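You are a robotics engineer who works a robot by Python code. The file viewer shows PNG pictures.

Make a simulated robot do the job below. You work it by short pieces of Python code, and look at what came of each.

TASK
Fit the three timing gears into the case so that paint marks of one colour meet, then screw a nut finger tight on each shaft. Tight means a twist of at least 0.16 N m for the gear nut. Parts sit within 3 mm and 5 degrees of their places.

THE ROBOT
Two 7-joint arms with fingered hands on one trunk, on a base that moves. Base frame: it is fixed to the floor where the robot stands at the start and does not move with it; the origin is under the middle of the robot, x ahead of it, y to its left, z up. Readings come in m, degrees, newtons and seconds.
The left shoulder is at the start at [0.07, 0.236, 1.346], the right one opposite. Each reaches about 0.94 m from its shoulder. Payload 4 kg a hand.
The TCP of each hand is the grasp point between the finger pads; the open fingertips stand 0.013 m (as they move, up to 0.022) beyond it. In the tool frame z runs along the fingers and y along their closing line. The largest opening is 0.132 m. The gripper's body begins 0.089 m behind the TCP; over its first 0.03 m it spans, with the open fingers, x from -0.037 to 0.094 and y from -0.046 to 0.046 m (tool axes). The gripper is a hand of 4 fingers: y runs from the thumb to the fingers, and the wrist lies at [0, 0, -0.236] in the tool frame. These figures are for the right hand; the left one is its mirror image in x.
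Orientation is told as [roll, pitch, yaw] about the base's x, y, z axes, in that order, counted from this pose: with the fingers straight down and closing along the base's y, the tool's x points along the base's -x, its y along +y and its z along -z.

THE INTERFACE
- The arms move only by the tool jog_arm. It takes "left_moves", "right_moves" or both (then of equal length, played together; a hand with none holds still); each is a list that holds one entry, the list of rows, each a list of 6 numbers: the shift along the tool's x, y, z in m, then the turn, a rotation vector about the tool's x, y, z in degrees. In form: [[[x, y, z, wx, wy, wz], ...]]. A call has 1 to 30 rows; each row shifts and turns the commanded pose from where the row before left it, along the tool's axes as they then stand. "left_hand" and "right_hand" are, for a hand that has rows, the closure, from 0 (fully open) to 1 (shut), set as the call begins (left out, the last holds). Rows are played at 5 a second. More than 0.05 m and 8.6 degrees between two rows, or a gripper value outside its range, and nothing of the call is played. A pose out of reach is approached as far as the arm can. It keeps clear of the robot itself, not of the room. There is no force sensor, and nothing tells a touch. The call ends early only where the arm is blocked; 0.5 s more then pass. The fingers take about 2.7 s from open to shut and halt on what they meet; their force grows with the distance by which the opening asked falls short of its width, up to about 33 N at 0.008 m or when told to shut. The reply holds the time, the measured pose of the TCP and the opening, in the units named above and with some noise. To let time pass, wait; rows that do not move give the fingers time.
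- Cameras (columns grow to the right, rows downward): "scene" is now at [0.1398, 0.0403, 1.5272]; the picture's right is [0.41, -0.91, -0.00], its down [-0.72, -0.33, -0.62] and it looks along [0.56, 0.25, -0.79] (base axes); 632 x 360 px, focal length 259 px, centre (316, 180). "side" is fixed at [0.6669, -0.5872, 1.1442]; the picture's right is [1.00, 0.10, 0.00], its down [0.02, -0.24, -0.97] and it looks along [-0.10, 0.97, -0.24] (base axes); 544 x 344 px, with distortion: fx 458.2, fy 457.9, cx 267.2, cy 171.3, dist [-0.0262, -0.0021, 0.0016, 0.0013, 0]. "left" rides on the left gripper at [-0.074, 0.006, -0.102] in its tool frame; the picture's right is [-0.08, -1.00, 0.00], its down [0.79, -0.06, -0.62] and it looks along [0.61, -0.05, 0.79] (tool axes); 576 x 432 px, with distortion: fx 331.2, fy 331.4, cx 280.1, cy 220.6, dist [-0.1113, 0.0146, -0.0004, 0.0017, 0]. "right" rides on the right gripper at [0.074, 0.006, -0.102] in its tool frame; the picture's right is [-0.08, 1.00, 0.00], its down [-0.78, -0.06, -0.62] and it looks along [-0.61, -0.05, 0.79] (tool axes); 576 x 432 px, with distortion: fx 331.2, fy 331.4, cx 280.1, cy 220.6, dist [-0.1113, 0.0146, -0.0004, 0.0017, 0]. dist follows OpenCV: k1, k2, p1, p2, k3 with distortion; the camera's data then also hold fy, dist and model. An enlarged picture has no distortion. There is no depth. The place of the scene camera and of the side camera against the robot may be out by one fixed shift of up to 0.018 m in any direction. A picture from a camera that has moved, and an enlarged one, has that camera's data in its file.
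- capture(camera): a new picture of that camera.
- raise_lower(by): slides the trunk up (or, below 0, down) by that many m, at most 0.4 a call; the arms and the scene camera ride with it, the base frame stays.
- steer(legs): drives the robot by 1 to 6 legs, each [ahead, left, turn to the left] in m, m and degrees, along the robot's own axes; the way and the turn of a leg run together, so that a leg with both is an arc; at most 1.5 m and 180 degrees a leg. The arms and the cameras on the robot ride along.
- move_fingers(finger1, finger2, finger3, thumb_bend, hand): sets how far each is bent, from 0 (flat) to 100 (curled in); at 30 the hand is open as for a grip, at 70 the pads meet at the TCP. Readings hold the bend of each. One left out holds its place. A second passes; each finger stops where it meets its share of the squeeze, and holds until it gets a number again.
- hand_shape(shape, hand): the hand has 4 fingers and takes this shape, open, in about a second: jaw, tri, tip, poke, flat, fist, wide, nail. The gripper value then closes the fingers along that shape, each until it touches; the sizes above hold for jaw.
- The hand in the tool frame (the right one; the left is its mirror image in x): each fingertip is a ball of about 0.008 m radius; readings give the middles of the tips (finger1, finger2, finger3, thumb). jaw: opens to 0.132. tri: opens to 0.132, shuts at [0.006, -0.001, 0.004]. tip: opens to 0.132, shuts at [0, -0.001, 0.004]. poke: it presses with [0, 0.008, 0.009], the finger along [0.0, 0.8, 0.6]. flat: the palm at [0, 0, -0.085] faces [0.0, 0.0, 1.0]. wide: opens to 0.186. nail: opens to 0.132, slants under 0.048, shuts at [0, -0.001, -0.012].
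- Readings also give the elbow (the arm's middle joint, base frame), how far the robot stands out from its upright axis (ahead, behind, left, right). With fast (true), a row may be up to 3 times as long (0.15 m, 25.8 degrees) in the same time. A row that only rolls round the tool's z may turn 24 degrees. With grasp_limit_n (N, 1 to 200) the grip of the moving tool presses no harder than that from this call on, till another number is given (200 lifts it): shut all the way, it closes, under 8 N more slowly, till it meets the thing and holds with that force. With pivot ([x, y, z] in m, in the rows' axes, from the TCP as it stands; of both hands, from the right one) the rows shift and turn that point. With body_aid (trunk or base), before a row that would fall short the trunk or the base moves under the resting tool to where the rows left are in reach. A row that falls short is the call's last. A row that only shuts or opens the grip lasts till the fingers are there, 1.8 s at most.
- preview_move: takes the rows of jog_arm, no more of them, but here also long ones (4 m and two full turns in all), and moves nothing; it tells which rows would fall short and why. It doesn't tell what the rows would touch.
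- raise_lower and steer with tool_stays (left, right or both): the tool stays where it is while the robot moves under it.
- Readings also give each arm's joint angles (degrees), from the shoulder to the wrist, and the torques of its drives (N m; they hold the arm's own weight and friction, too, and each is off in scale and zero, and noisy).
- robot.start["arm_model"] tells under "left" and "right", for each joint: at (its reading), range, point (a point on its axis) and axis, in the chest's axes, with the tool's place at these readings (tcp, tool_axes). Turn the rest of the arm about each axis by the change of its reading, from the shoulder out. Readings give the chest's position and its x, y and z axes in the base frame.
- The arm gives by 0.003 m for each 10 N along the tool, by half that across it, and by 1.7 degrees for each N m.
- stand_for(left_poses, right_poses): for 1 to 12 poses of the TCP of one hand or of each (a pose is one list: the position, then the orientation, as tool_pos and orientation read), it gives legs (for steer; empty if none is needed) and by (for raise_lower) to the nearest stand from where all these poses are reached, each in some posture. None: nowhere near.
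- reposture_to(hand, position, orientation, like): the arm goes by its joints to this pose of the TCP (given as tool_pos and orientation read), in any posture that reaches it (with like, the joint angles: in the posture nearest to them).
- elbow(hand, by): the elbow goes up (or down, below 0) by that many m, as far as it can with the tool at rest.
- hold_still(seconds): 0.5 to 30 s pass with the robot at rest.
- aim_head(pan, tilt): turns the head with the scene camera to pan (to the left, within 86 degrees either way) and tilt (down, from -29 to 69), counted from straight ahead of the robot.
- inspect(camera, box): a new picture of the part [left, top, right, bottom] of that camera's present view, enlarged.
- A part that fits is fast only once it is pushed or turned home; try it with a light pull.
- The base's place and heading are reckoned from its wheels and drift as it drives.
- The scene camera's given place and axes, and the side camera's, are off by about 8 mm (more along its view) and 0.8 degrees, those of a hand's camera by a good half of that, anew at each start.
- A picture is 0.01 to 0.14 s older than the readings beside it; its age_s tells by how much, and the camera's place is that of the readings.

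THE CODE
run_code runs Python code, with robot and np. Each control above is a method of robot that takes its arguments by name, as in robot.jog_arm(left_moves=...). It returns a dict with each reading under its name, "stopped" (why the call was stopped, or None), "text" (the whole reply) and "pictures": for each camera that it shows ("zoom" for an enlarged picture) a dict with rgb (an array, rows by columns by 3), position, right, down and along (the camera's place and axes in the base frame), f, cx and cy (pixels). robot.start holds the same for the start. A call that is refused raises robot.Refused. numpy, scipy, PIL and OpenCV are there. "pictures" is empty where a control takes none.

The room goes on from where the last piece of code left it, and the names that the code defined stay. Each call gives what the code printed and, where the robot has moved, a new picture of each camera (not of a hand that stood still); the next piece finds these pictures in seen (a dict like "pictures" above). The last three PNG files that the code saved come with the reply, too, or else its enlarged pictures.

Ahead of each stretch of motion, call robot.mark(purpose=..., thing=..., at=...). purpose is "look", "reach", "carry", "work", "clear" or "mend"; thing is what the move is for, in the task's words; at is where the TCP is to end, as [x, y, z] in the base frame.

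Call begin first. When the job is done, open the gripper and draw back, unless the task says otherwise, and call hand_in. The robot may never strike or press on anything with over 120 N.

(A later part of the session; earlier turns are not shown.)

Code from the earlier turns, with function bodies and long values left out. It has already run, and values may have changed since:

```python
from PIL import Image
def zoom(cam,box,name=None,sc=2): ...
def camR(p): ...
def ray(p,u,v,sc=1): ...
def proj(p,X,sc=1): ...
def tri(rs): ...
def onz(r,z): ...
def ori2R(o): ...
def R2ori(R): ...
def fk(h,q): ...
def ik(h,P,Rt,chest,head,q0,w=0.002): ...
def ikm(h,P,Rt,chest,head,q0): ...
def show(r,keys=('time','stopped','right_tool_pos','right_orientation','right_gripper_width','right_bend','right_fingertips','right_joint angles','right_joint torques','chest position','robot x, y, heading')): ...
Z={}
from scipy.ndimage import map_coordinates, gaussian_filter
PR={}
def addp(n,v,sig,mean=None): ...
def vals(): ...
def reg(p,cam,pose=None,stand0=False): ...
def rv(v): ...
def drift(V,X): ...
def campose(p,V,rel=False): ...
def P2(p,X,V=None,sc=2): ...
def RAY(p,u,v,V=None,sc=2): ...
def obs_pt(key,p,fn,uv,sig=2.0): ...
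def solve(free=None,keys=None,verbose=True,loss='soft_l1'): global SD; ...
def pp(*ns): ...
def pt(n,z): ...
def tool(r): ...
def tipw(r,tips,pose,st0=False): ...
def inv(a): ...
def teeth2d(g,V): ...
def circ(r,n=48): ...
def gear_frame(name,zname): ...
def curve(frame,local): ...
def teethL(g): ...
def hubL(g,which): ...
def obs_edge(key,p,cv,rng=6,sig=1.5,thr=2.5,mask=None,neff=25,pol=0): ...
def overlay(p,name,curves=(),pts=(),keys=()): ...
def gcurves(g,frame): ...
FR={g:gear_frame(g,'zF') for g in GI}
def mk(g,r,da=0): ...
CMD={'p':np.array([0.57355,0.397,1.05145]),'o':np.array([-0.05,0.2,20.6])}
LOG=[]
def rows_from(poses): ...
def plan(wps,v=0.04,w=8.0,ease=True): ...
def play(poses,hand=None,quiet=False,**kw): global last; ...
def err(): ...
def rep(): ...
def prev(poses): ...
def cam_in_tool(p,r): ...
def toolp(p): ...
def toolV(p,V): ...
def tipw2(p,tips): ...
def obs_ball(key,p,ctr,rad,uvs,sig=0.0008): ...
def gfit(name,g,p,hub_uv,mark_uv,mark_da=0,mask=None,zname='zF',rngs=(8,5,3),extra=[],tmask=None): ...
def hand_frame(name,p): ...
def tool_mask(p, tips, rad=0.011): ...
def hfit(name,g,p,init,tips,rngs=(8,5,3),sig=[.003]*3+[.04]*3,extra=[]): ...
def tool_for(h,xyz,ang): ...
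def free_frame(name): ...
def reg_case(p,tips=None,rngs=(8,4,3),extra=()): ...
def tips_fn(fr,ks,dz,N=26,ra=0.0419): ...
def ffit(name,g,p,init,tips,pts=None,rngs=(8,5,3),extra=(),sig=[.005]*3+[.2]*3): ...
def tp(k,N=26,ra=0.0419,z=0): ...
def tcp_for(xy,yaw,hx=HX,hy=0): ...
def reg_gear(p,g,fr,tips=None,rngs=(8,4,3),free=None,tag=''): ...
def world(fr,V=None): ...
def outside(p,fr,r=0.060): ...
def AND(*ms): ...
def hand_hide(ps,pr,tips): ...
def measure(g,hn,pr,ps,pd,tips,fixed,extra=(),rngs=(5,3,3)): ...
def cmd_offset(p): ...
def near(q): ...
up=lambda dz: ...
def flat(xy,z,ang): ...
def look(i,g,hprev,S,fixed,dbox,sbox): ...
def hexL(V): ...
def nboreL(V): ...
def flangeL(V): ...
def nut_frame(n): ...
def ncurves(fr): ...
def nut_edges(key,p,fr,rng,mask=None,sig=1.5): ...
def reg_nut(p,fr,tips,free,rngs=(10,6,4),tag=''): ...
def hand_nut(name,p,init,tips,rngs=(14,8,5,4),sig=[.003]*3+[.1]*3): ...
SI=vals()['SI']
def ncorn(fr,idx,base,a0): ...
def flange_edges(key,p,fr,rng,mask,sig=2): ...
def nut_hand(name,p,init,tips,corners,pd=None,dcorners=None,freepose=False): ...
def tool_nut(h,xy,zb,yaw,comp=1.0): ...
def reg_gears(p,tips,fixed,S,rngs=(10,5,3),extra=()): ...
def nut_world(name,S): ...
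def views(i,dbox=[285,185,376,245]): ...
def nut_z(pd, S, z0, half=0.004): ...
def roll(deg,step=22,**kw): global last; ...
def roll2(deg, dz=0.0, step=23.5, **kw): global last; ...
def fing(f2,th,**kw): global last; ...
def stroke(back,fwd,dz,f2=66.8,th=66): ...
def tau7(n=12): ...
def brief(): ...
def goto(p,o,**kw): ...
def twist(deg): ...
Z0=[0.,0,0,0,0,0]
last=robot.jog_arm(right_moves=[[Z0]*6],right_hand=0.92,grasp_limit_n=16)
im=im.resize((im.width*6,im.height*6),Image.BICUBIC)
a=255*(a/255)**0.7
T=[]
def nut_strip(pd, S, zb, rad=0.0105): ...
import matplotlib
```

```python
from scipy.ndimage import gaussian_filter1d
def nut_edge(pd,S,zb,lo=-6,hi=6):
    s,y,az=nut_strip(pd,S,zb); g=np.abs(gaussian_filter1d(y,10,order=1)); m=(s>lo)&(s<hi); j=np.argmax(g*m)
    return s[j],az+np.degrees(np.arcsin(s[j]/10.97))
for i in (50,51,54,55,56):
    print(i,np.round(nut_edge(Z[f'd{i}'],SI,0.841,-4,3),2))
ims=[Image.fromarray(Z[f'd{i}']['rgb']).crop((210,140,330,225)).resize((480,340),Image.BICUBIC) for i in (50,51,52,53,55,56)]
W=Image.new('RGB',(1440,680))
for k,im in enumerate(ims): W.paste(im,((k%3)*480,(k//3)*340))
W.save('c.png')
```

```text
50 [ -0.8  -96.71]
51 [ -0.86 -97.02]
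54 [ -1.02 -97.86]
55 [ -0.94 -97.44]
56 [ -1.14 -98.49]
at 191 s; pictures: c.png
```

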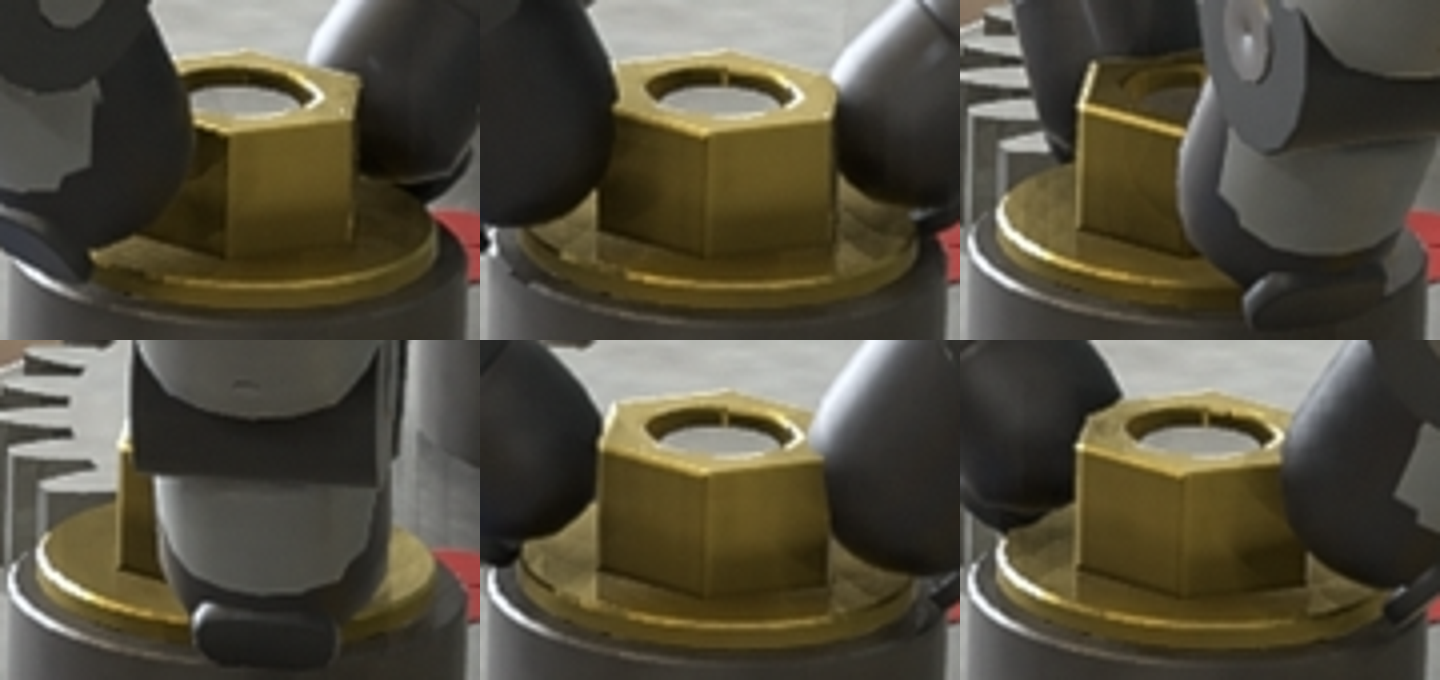

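```python
play([np.r_[CMD['p'],CMD['o']]],hand=0.79,quiet=True)
play(plan([[0.7038,0.2607,0.8575,2.0,0,82.0]],v=0.04,w=8.0,ease=False),quiet=True); brief(); print(last['right_gripper_width'])
last=robot.jog_arm(right_moves=[[Z0]*3],right_hand=0.93,grasp_limit_n=30); rep()
def crop(i,box=(180,130,370,240)):
    im=Image.fromarray(Z[f'd{i}']['rgb']).crop(box); im=im.resize((im.width*6,im.height*6),Image.BICUBIC)
    a=np.asarray(im).astype(float); a=255*(a/255)**0.7; Image.fromarray(a.astype('uint8')).save('b.png')
views(57); crop(57); print(np.round(nut_edge(Z['d57'],SI,0.841,-4,3),2))
```

```text
yaw 82 tau7 -0.09 tau5,6 [-0.21, 0.34] err [ 0.  -1.4  1.3] dyaw 0.2 f2 [-0.0005, 0.0222, 0.0054] th [0.0005, -0.0225, 0.0033] q7 2.1
0.029
t 195.2 pos [0.7022, 0.2594, 0.8628] [2.0, 0.3, 82.2] err mm [-1.6 -1.3  5.3] [0.  0.3 0.2] w 0.0138
  tips [[0.0228, 0.0848, 0.0014], [0.0005, 0.0095, 0.0034], [-0.0236, 0.0871, 0.0004], [-0.0002, -0.0099, 0.0001]] bend [21.0, 70.0, 18.0, 67.0]
  q [88.4, 34.5, -118.3, 99.7, -61.3, -4.1, 2.4] tau [17.89, 2.53, 6.31, -0.78, 0.0, -0.73, -0.11] chest z 1.3375
[ -1.08 -98.18]
at 195 s; pictures: scene, right, side, a.png, b.png
```

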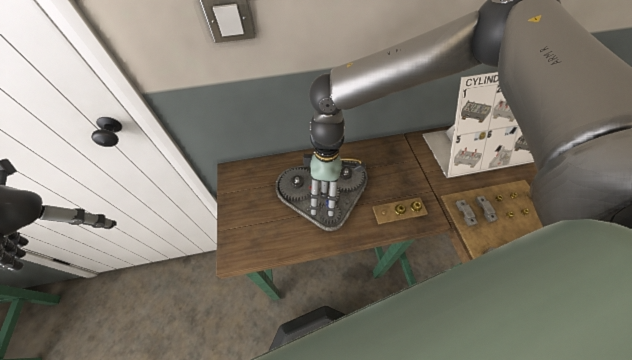

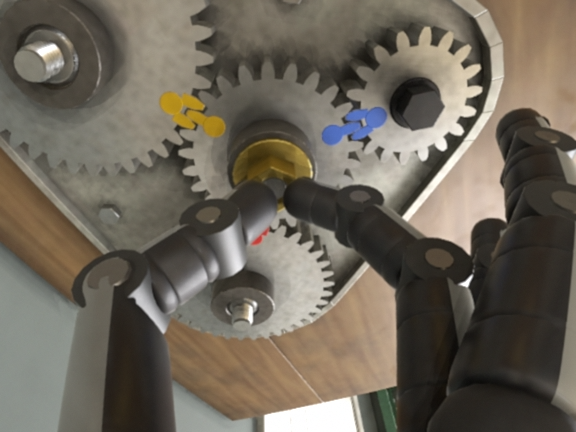

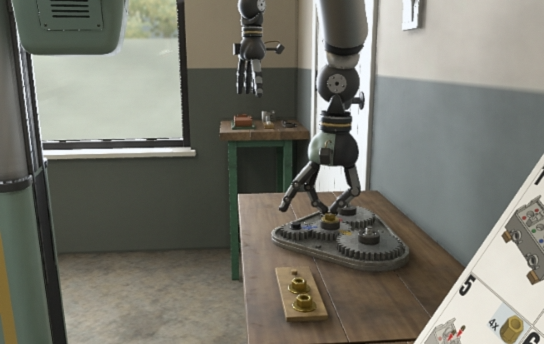

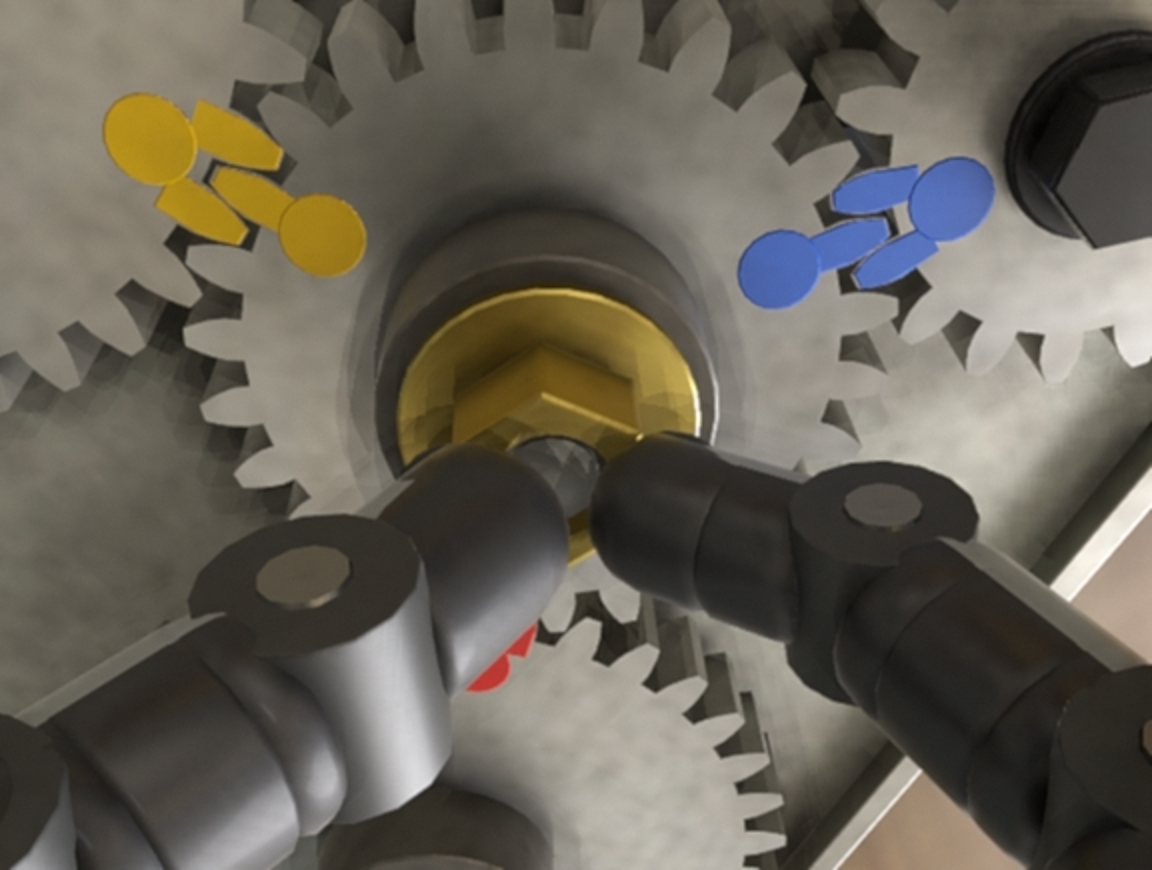

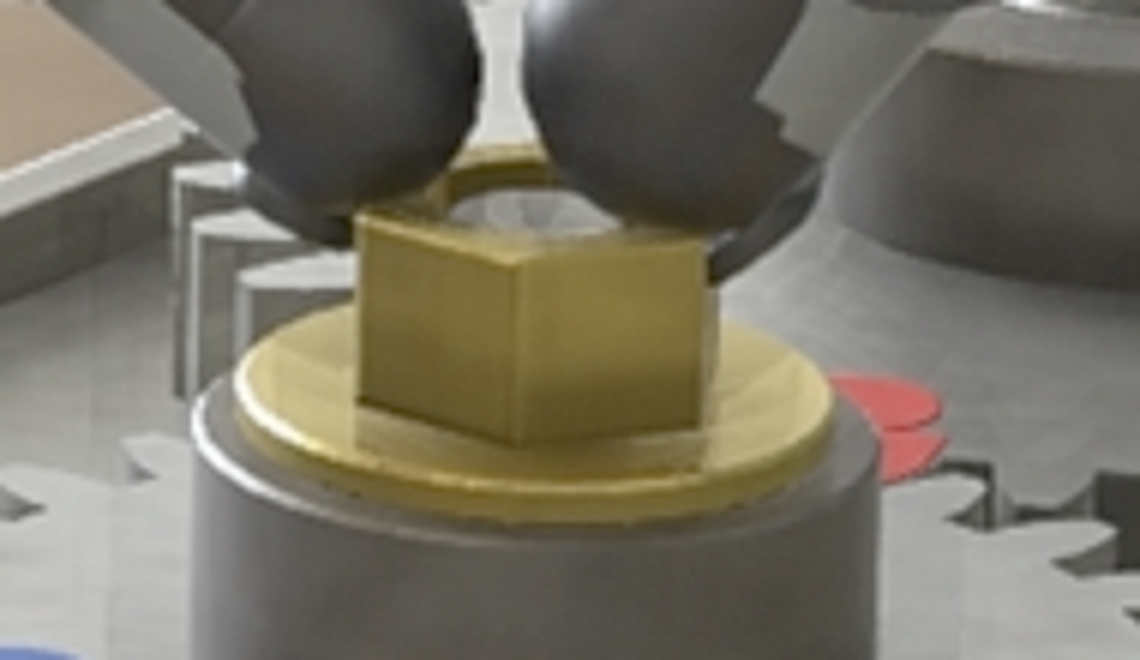

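```python
last=robot.jog_arm(right_moves=[[Z0]],right_hand=0.97); brief(); print('   w',last['right_gripper_width'])
T=[]
for d in (4,4,4,4):
    twist(d); brief(); print('   w',last['right_gripper_width']); t=last['right_joint torques'][6]; T.append(t); e,_=err()
    if t>0.2 or last['stopped'] or e[2]>8.5 or last['right_gripper_width']<0.008 or (len(T)>2 and t<max(T)-0.09): break
views(58); crop(58); print(np.round(nut_edge(Z['d58'],SI,0.841,-5,3),2))
```

```text
yaw 82 tau7 -0.14 tau5,6 [0.18, -0.73] err [-1.5 -1.3  5.4] dyaw 0.2 f2 [0.0005, 0.0095, 0.0034] th [-0.0002, -0.0099, 0.0001] q7 2.4
   w 0.0137
yaw 78 tau7 -0.02 tau5,6 [0.12, -0.71] err [-1.5 -1.2  5.4] dyaw 0.5 f2 [0.0005, 0.0095, 0.0034] th [-0.0002, -0.0099, 0.0001] q7 5.8
   w 0.0136
yaw 74 tau7 0.08 tau5,6 [0.29, -0.77] err [-1.5 -1.1  5.4] dyaw 0.7 f2 [0.0005, 0.0095, 0.0034] th [-0.0002, -0.0099, 0.0001] q7 9.5
   w 0.0136
yaw 70 tau7 0.09 tau5,6 [0.07, -0.64] err [-1.4 -1.   5.4] dyaw 1.0 f2 [0.0005, 0.0095, 0.0034] th [-0.0002, -0.0099, 0.0001] q7 12.8
   w 0.0136
yaw 66 tau7 0.15 tau5,6 [-0.01, -0.76] err [-1.3 -1.   5.4] dyaw 0.9 f2 [0.0005, 0.0095, 0.0034] th [-0.0002, -0.0099, 0.0001] q7 16.4
   w 0.0136
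[  -4.18 -114.92]
at 198 s; pictures: scene, right, side, a.png, b.png
```

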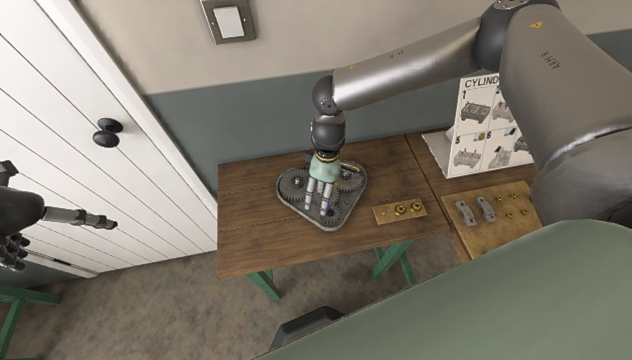

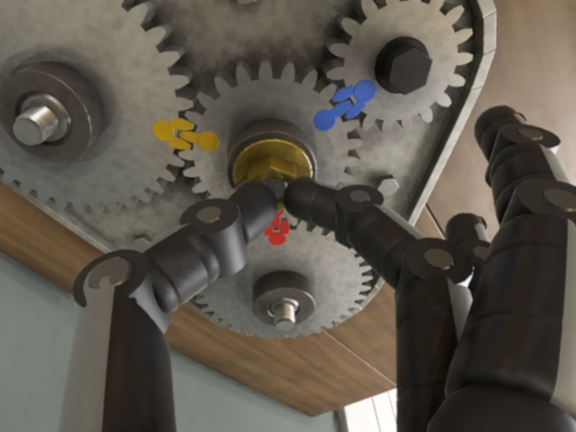

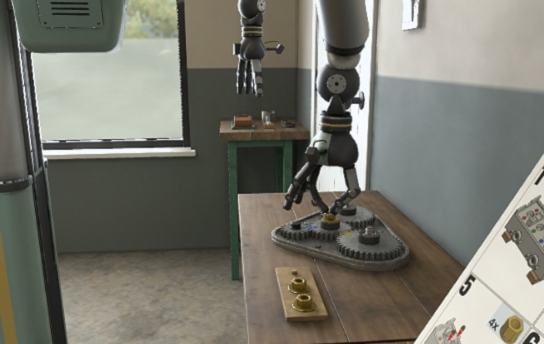

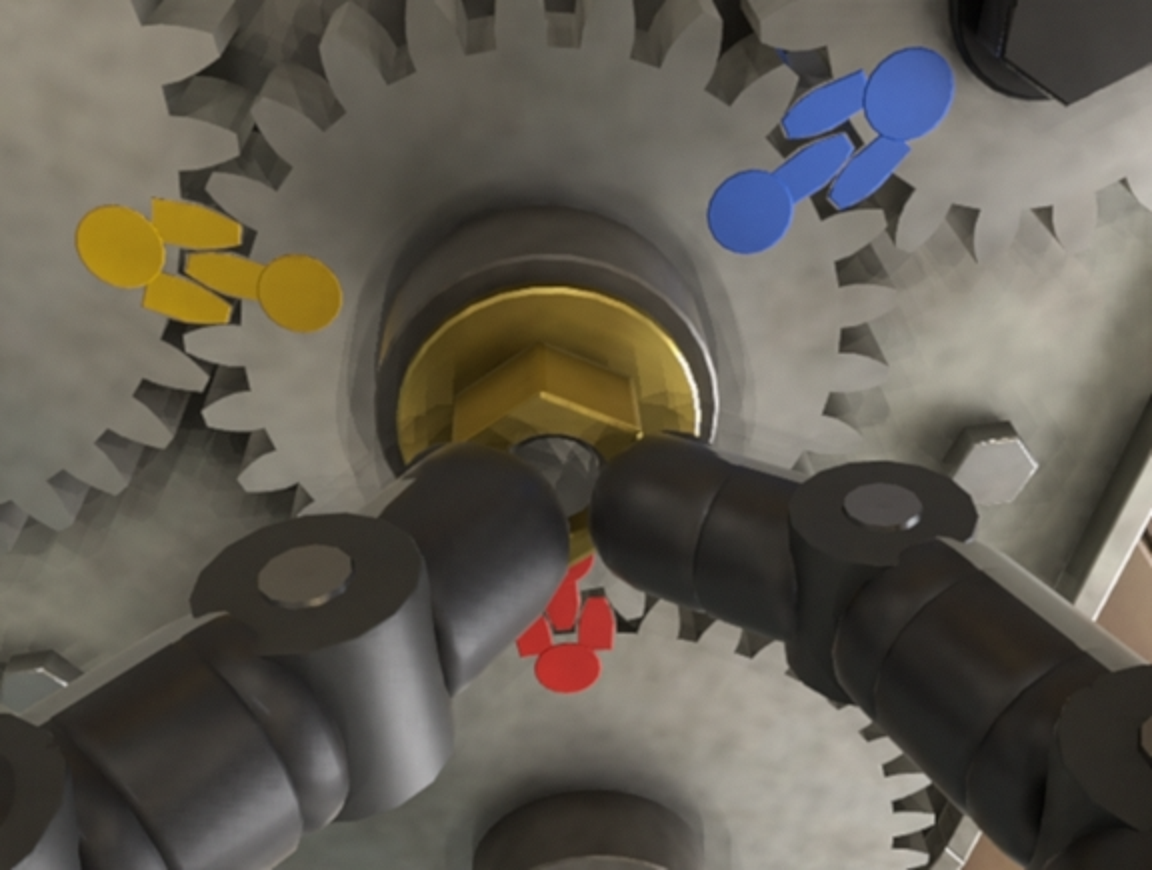

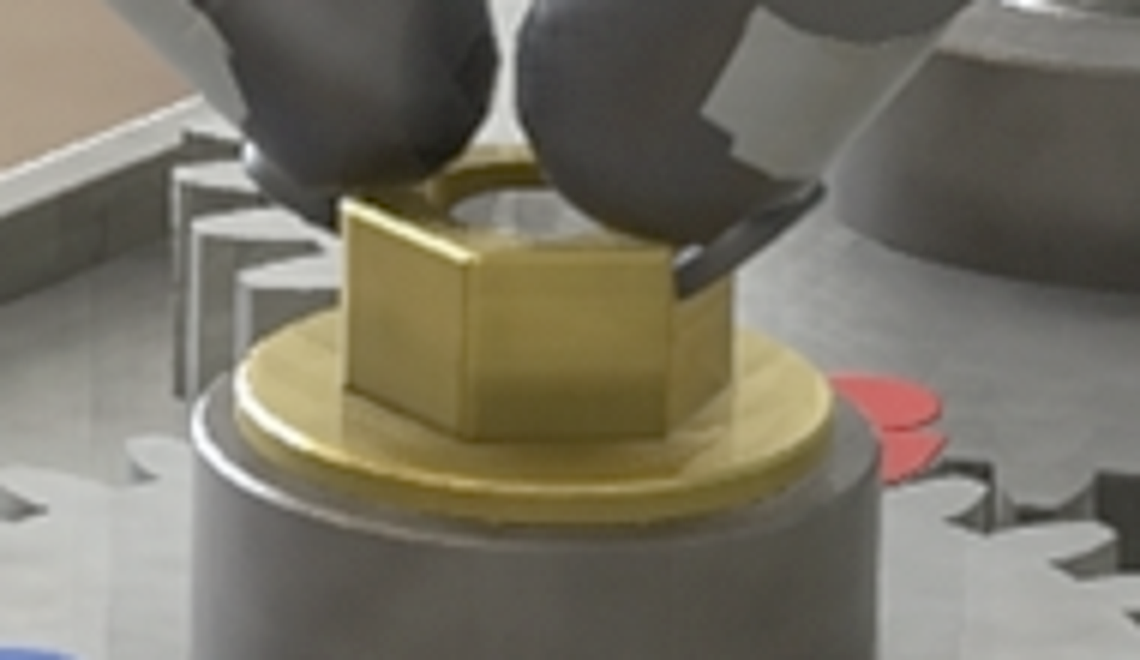

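```python
twist(5); brief(); print('   w',last['right_gripper_width'])
last=robot.hold_still(seconds=0.5); brief(); rep()
views(59); crop(59); print(np.round(nut_edge(Z['d59'],SI,0.841,-6.5,3),2),np.round(nut_edge(Z['d59'],SI,0.841,3,8),2))
print(PR.keys()); print({k:FR[k](vals())[1] for k in ('n2','n3')})
```

```text
yaw 61 tau7 0.18 tau5,6 [0.14, -0.59] err [-1.3 -0.8  5.4] dyaw 0.8 f2 [0.0005, 0.0095, 0.0034] th [-0.0002, -0.0099, 0.0001] q7 21.3
   w 0.0136
yaw 61 tau7 0.18 tau5,6 [0.2, -0.75] err [-1.3 -0.8  5.4] dyaw 0.7 f2 [0.0005, 0.0095, 0.0034] th [-0.0002, -0.0099, 0.0001] q7 21.4
t 199.1 pos [0.7025, 0.2599, 0.8629] [2.0, -0.2, 61.7] err mm [-1.3 -0.8  5.4] [ 0.  -0.2  0.7] w 0.0136
  tips [[0.0226, 0.0783, 0.0033], [0.0005, 0.0095, 0.0034], [-0.0238, 0.0769, 0.0036], [-0.0002, -0.0099, 0.0001]] bend [26.0, 70.0, 27.0, 67.0]
  q [86.0, 36.0, -115.3, 99.7, -62.2, -6.0, 21.4] tau [17.38, 2.9, 6.46, -1.12, 0.2, -0.75, 0.18] chest z 1.3411
[  -5.02 -119.76] [  6.22 -57.99]
dict_keys(['D', 'scene0', 'scene', 'side', 'right', 'left', 'p0', 'p1', 'ps1', 'pl1', 'SI', 'SY', 'SR', 'pin', 'b1', 'b2', 'b3', 'n1', 'n2', 'n3', 'zS', 'zP', 'zB', 'zW', 'zN', 'zH', 'zF', 'gI', 'gY', 'gR', 'tooth', 'hubR', 'bore', 'hh', 'gP', 'zPF', 'ps2', 'p2', 'gI2', 'p3', 'p4', 'p5', 'p6', 'p7', 'p8', 'p9', 'gI3', 'p10', 'gI4', 'p11', 'p12', 'h11', 'h12', 'p13', 'ps13', 'f1', 'TH', 'p14', 'f2', 'p15', 'fI', 'ps15', 'p17', 'p18', 'h18', 'p19', 'p20', 'h19', 'h20', 'p21', 'ps21', 'h21', 'p22', 'ps22', 'h22', 'p23', 'ps23', 'h23', 'p24', 'ps24', 'fY', 'p25', 'p26', 'h26', 'p27', 'h27', 'p28', 'ps28', 'h28', 'p29', 'ps29', 'h29', 'p30', 'ps30', 'h30', 'ps31', 'fR', 'nut', 'an1', 'an2', 'an3', 'p32', 'p33', 'p34', 'p35', 'p36', 'p37', 'nc', 'k35', 'k37', 'p38', 'k38', 'p39', 'ps39', 'k39', 'p40',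 'p41', 'p42', 'p43', 'p44', 'p45', 'p46', 'p47', 'p48', 'p49', 'p50', 'p51', 'p52', 'p53', 'p54', 'p55', 'p56', 'p57', 'p58', 'p59'])
{'n2': array([0.6509, 0.0426, 0.8227]), 'n3': array([ 0.6598, -0.0066,  0.8227])}
at 199 s; pictures: scene, right, side, a.png, b.png
```

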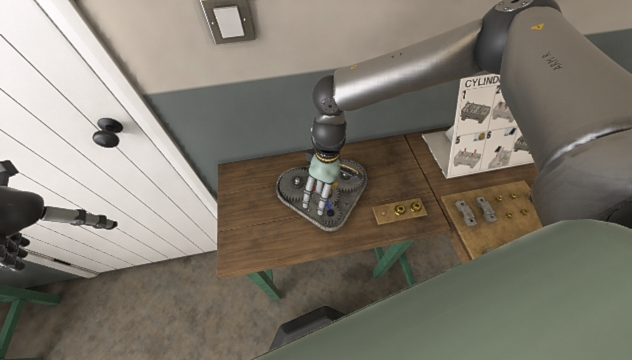

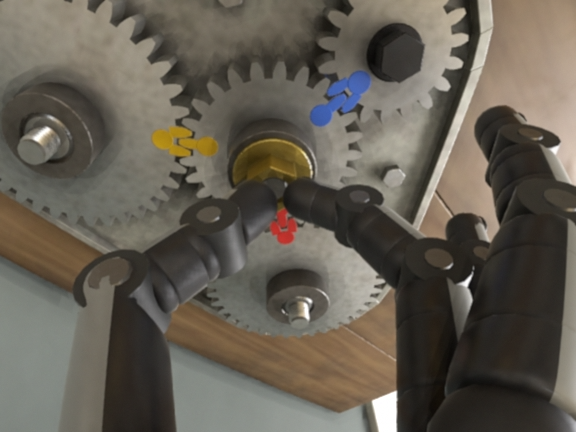

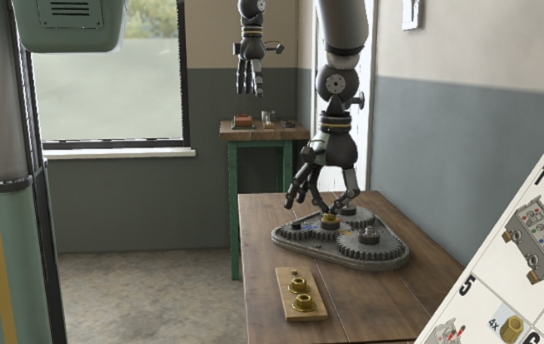

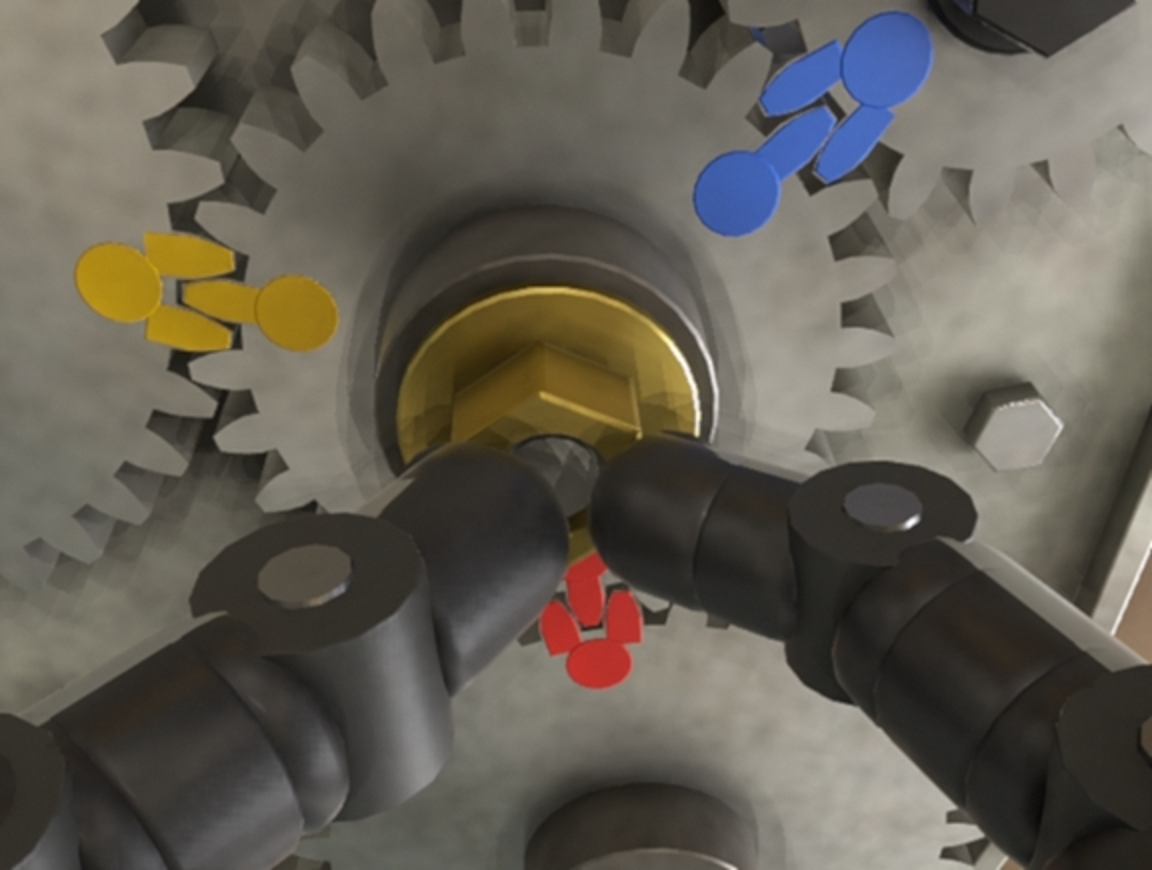

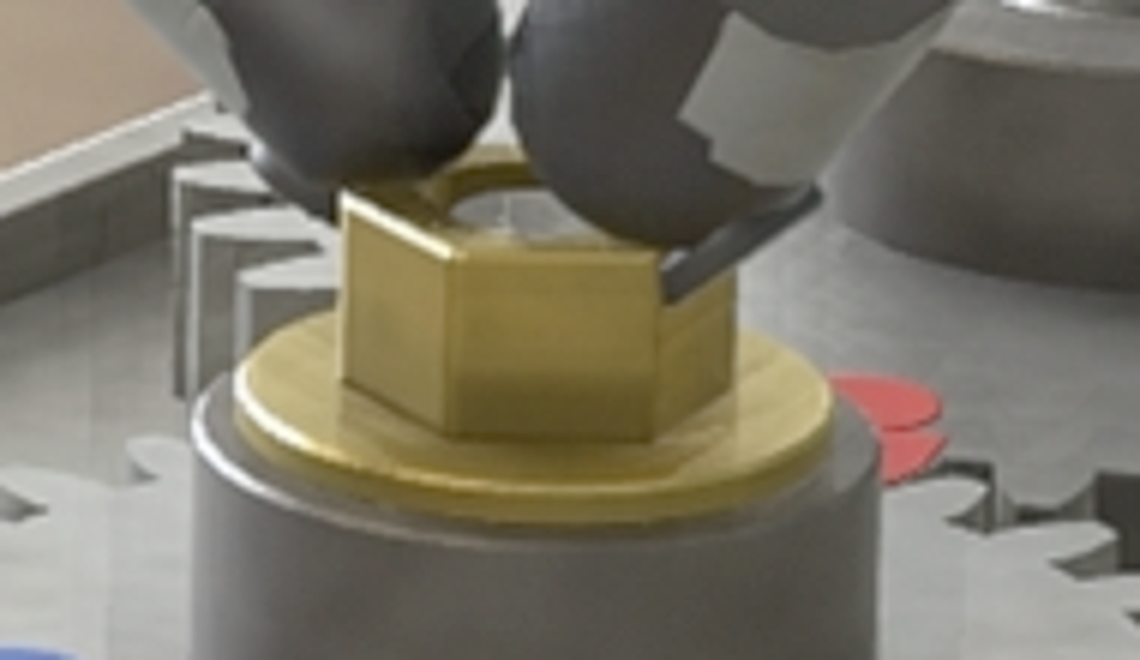

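```python
print('n1',FR['n1'](vals())[1])
for i,(c,l) in enumerate(LOG):
    if 85<l.get('time',0)<123: print(i,l['time'],np.round(c['p'],4),np.round(c['o'],1),l['right_tool_pos'],l['right_bend'],l['right_fingertips'][1],l['right_fingertips'][3])
print(PR['k35'][0],PR['k37'][0],PR['k38'][0],PR['k39'][0])
```

```text
n1 [0.6421 0.0918 0.8227]
33 85.1 [0.7363 0.3409 0.8487] [  1.4  -0.8 215.5] [0.7357, 0.3417, 0.8492] [64.0, 61.0, 27.0, 62.0] [-0.0006, 0.0239, 0.005] [-0.0003, -0.0223, 0.0025]
34 86.3 [0.7368 0.3409 0.8397] [  1.4  -0.8 215.5] [0.7359, 0.3417, 0.8411] [65.0, 61.0, 27.0, 62.0] [0.0001, 0.0237, 0.0049] [-0.0005, -0.022, 0.0046]
35 89.4 [0.7368 0.3409 0.8817] [  1.4  -0.8 215.5] [0.7368, 0.3393, 0.8831] [53.0, 53.0, 1.0, 53.0] [-0.0003, 0.037, 0.0057] [0.0008, -0.0379, 0.0029]
36 94.0 [0.6421 0.0918 0.831 ] [  0.    0.  130.2] [0.6433, 0.0913, 0.8327] [60.0, 60.0, 60.0, 60.0] [0.0003, 0.025, 0.0053] [-0.0005, -0.0275, 0.0044]
37 95.6 [0.6417 0.0922 0.8235] [  0.    0.  130.2] [0.6422, 0.0905, 0.8253] [60.0, 60.0, 60.0, 60.0] [0.0003, 0.025, 0.0053] [-0.0005, -0.0275, 0.0044]
38 96.9 [0.6417 0.0922 0.8235] [  0.    0.  130.2] [0.6421, 0.0908, 0.8252] [67.0, 64.0, 69.0, 65.0] [0.0001, 0.0183, 0.005] [-0.0001, -0.0184, 0.0028]
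39 100.9 [0.642  0.0924 0.8245] [  0.    0.  130.2] [0.6428, 0.0925, 0.8265] [45.0, 59.0, 46.0, 60.0] [0.0006, 0.0253, 0.0064] [0.0004, -0.0258, 0.0032]
40 104.7 [0.642  0.0924 0.8215] [  0.    0.  130.2] [0.6418, 0.0911, 0.8253] [45.0, 66.0, 45.0, 65.0] [-0.0002, 0.0141, 0.0044] [-0.0003, -0.0185, 0.0029]
41 106.0 [0.642  0.0924 0.834 ] [  0.    0.  130.2] [0.6432, 0.0927, 0.8343] [45.0, 64.0, 45.0, 67.0] [-0.0003, 0.0162, 0.0069] [0.0001, -0.0159, 0.0043]
42 107.1 [0.642  0.0924 0.8262] [  0.    0.  130.2] [0.6427, 0.092, 0.8274] [45.0, 64.0, 45.0, 67.0] [-0.0003, 0.0162, 0.0069] [0.0001, -0.0159, 0.0043]
43 108.5 [0.642  0.0924 0.8225] [  0.    0.  130.2] [0.6437, 0.0923, 0.8233] [45.0, 61.0, 45.0, 62.0] [-0.0007, 0.0226, 0.0048] [0.0, -0.0234, 0.0039]
44 111.2 [0.642  0.0924 0.838 ] [  0.    0.  130.2] [0.6431, 0.0926, 0.8397] [45.0, 64.0, 45.0, 66.0] [-0.0002, 0.0175, 0.0062] [-0.0001, -0.0162, 0.003]
45 114.5 [0.7014 0.2605 0.8704] [  3.8  -0.2 232. ] [0.7008, 0.2631, 0.8728] [45.0, 64.0, 45.0, 66.0] [-0.0002, 0.0175, 0.0062] [-0.0001, -0.0162, 0.003]
46 116.3 [0.7017 0.2598 0.8624] [  3.8  -0.2 232. ] [0.7017, 0.2609, 0.8648] [45.0, 64.0, 45.0, 66.0] [-0.0002, 0.0175, 0.0062] [-0.0001, -0.0162, 0.003]
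47 119.9 [0.7037 0.2605 0.8599] [  0.   0. 104.] [0.7053, 0.2599, 0.8615] [45.0, 64.0, 45.0, 65.0] [-0.0002, 0.0175, 0.0062] [-0.0001, -0.0162, 0.003]
48 122.1 [0.7037 0.2605 0.8599] [  0.   0. -68.] [0.7024, 0.2594, 0.8603] [45.0, 65.0, 45.0, 65.0] [-0.0003, 0.017, 0.005] [0.0006, -0.0174, 0.0028]
[ 0.0011  0.0001  0.0048  0.0027 -0.0102  1.5758] [ 0.0009  0.0011  0.0052  0.0606 -0.0416  1.5844] [ 0.0009  0.0014  0.0017  0.0479 -0.0554  1.6015] [ 0.0004  0.0014  0.0028  0.0451 -0.0701  1.6066]
at 199 s; pictures: none, as the robot has not moved
```

```python
robot.mark(purpose='clear',thing='first gear nut',at=[0.7038,0.2607,0.8575])
last=robot.move_fingers(finger1=45.,finger2=60.5,finger3=45.,thumb_bend=60.5,hand='right'); brief()
N2=np.array([0.6509,0.0426]); N3=np.array([0.6598,-0.0066])
robot.mark(purpose='reach',thing='second gear nut',at=[0.6509,0.0426,0.8225])
P=plan([[0.7025,0.256,0.879,0.5,0,65],[0.680,0.16,0.884,0,0,100],[0.653,0.052,0.860,0,0,128],[0.6506,0.0430,0.8315,0,0,130.2]],v=0.03,w=8.0)
prev(P); play(P,grasp_limit_n=15)
views(60,[255,255,346,315])
Z['s60']=reg(zoom('side',[285,185,376,245]),'side'); print('nut1',np.round(nut_edge(Z['s60'],SI,0.841,-6.5,3),2),np.round(nut_edge(Z['s60'],SI,0.841,3,8),2),nut_z(Z['s60'],SI,0.841))
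```

```text
yaw 61 tau7 -0.14 tau5,6 [-0.11, 0.27] err [ 1.5 -0.4  1.6] dyaw 0.1 f2 [0.0004, 0.0247, 0.0042] th [0.0004, -0.0249, 0.0027] q7 21.8
12 rows: every row is in reach
right fingertips at the last pose, as now bent (base frame): [[0.626, -0.01, 0.826], [0.633, 0.026, 0.828], [0.593, 0.023, 0.825], [0.671, 0.059, 0.829]]
t 203.8 pos [0.651, 0.0414, 0.8322] [-0.2, 0.0, 130.4] err mm [ 0.4 -1.6  0.7] [-0.2  0.   0.2] w 0.0644
  tips [[0.0233, 0.0496, 0.0051], [-0.0004, 0.0249, 0.0045], [-0.023, 0.0503, 0.0052], [-0.0004, -0.0271, 0.0042]] bend [45.0, 60.0, 45.0, 60.0]
  q [83.1, 71.3, -122.2, 116.3, -54.9, -18.4, -69.9] tau [11.86, 2.97, 7.0, 2.73, -0.21, 0.08, -0.1] chest z 1.3385
nut1 [  -6.48 -128.73] [  6.72 -54.75] 0.837
at 204 s; pictures: scene, right, side, a.png, b.png
```

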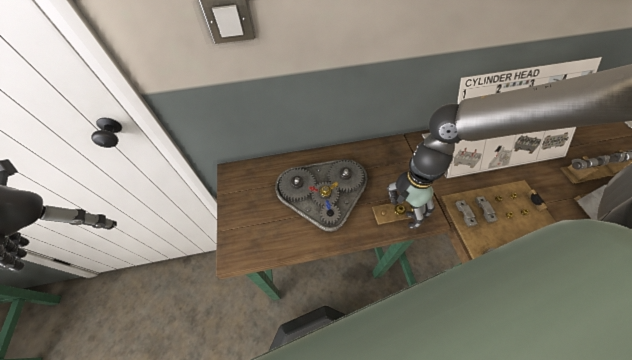

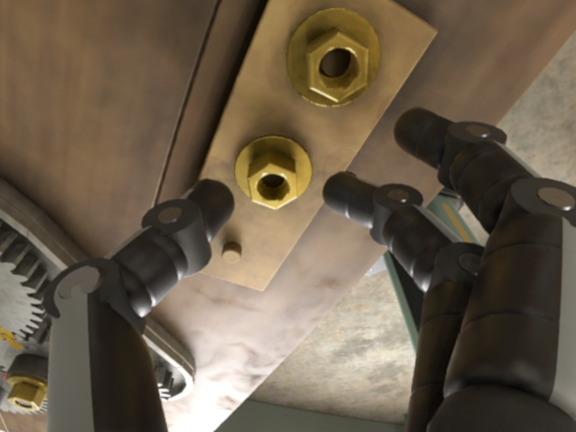

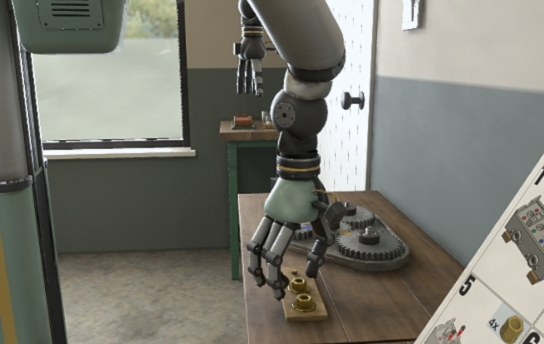

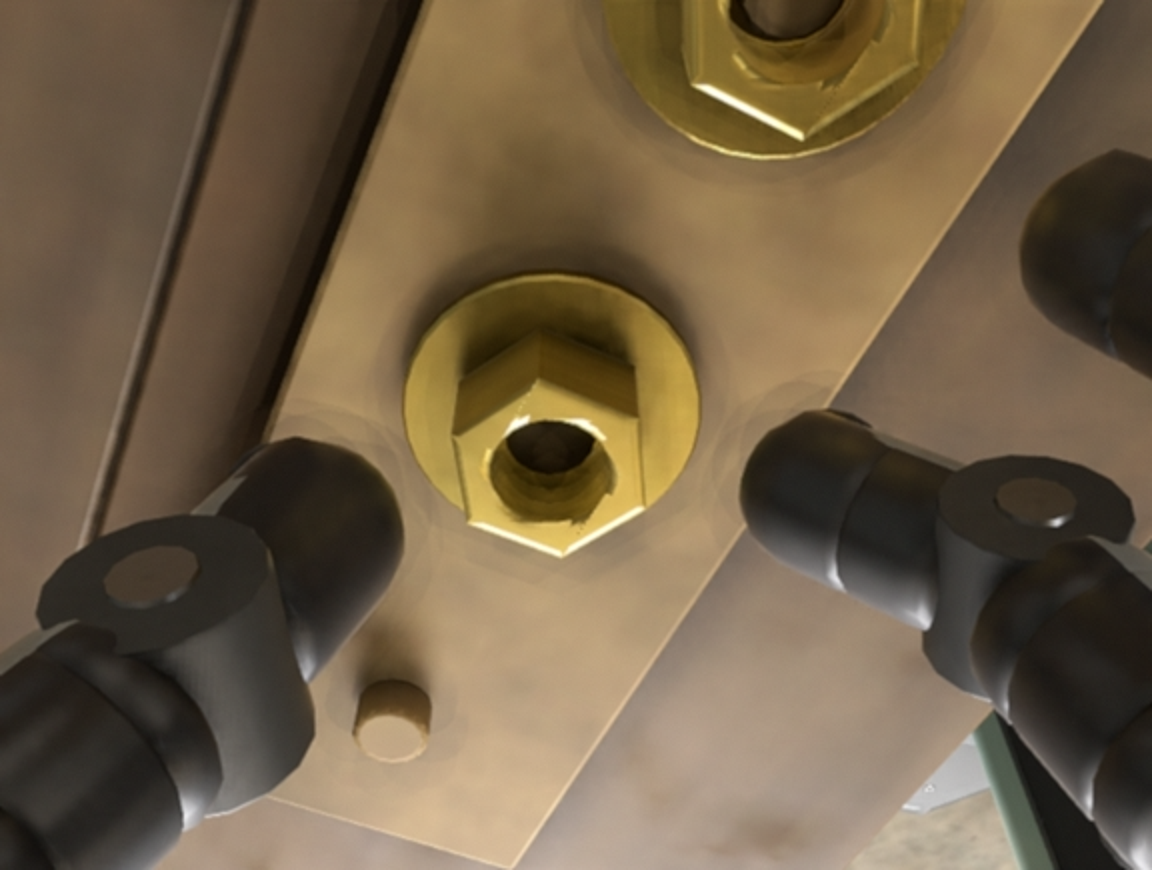

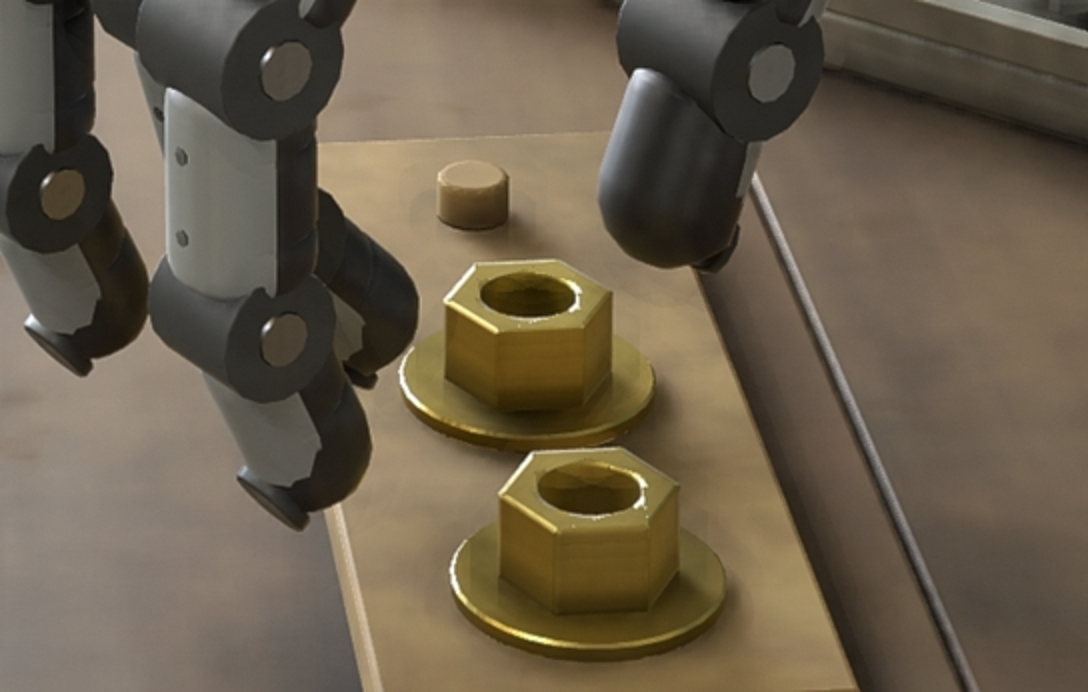

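```python
tips=last['right_fingertips']; p=Z['r60']
reg_nut(p,FR['n2'],tips,['p60'],tag='n2'); V=vals(); t,R=toolV(p,V)
print('true TCP',np.round(t,4),'nut top in tool mm',np.round(R.T@(FR['n2'](V)[1]-t)*1000,2),'true-cmd',np.round((t-CMD['p'])*1000,2))
overlay(p,'a.png',ncurves(FR['n2']))
```

```text
true TCP [0.6486 0.0417 0.8334] nut top in tool mm [ 0.84 -2.35 10.67] true-cmd [-2.04 -1.26  1.88]
at 204 s; pictures: a.png
```

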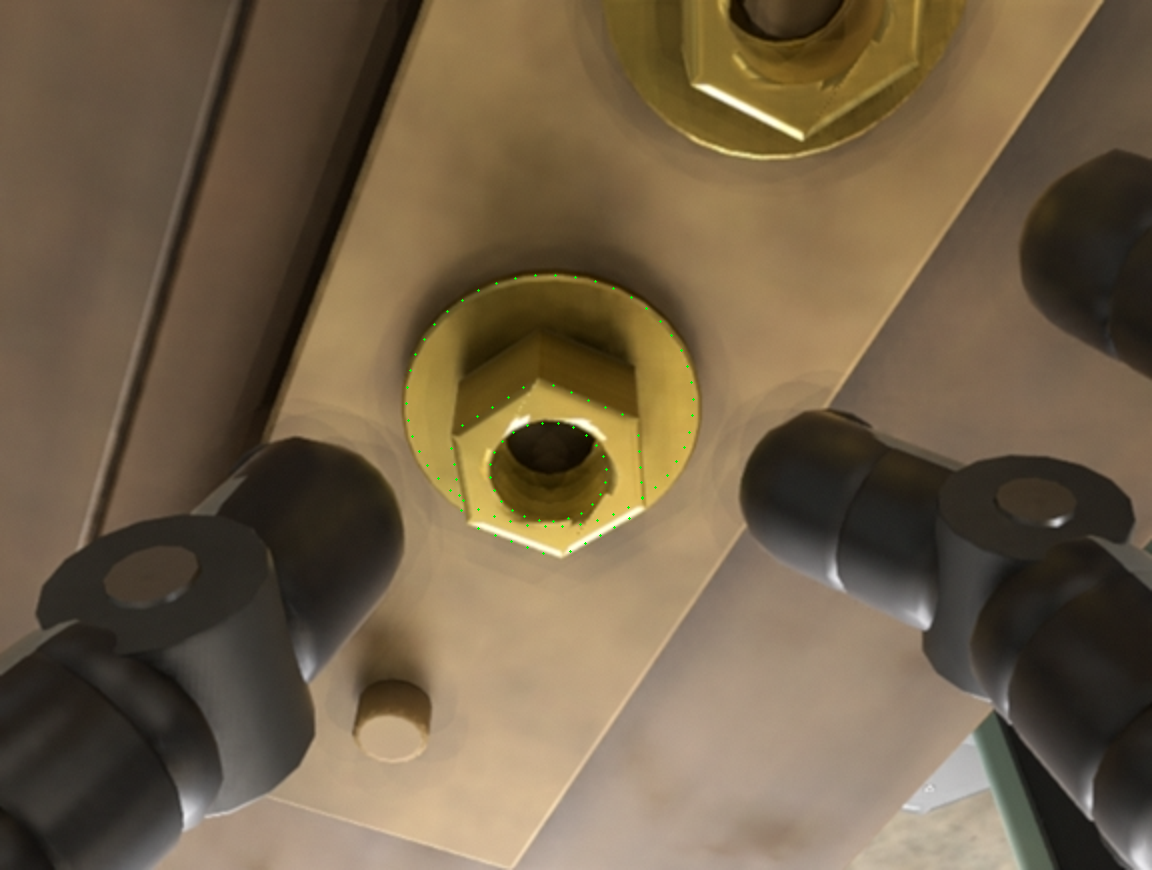

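```python
play(plan([[0.6520,0.0436,0.8225,130.2]],v=0.004))
views(61,[255,255,346,315]); tips=last['right_fingertips']; p=Z['r61']
reg_nut(p,FR['n2'],tips,['p61'],rngs=(14,8,4),tag='n2'); V=vals(); t,R=toolV(p,V)
print('true TCP',np.round(t,4),'nut top in tool mm',np.round(R.T@(FR['n2'](V)[1]-t)*1000,2),'true-cmd',np.round((t-CMD['p'])*1000,2))
overlay(p,'a.png',ncurves(FR['n2']))
```

```text
t 204.8 pos [0.6525, 0.0415, 0.8233] [-0.1, 0.0, 130.4] err mm [ 0.5 -2.1  0.8] [-0.1  0.   0.2] w 0.0644
  tips [[0.0233, 0.0496, 0.0051], [-0.0004, 0.0249, 0.0045], [-0.023, 0.0503, 0.0052], [-0.0004, -0.0271, 0.0042]] bend [45.0, 60.0, 45.0, 60.0]
  q [82.0, 70.1, -122.3, 114.6, -53.6, -18.2, -70.4] tau [11.5, 3.39, 6.95, 2.21, -0.06, 0.24, -0.17] chest z 1.3385
true TCP [0.652  0.0431 0.8247] nut top in tool mm [-0.33  1.1   1.93] true-cmd [-0.03 -0.52  2.16]
at 205 s; pictures: scene, right, side, b.png, a.png
```

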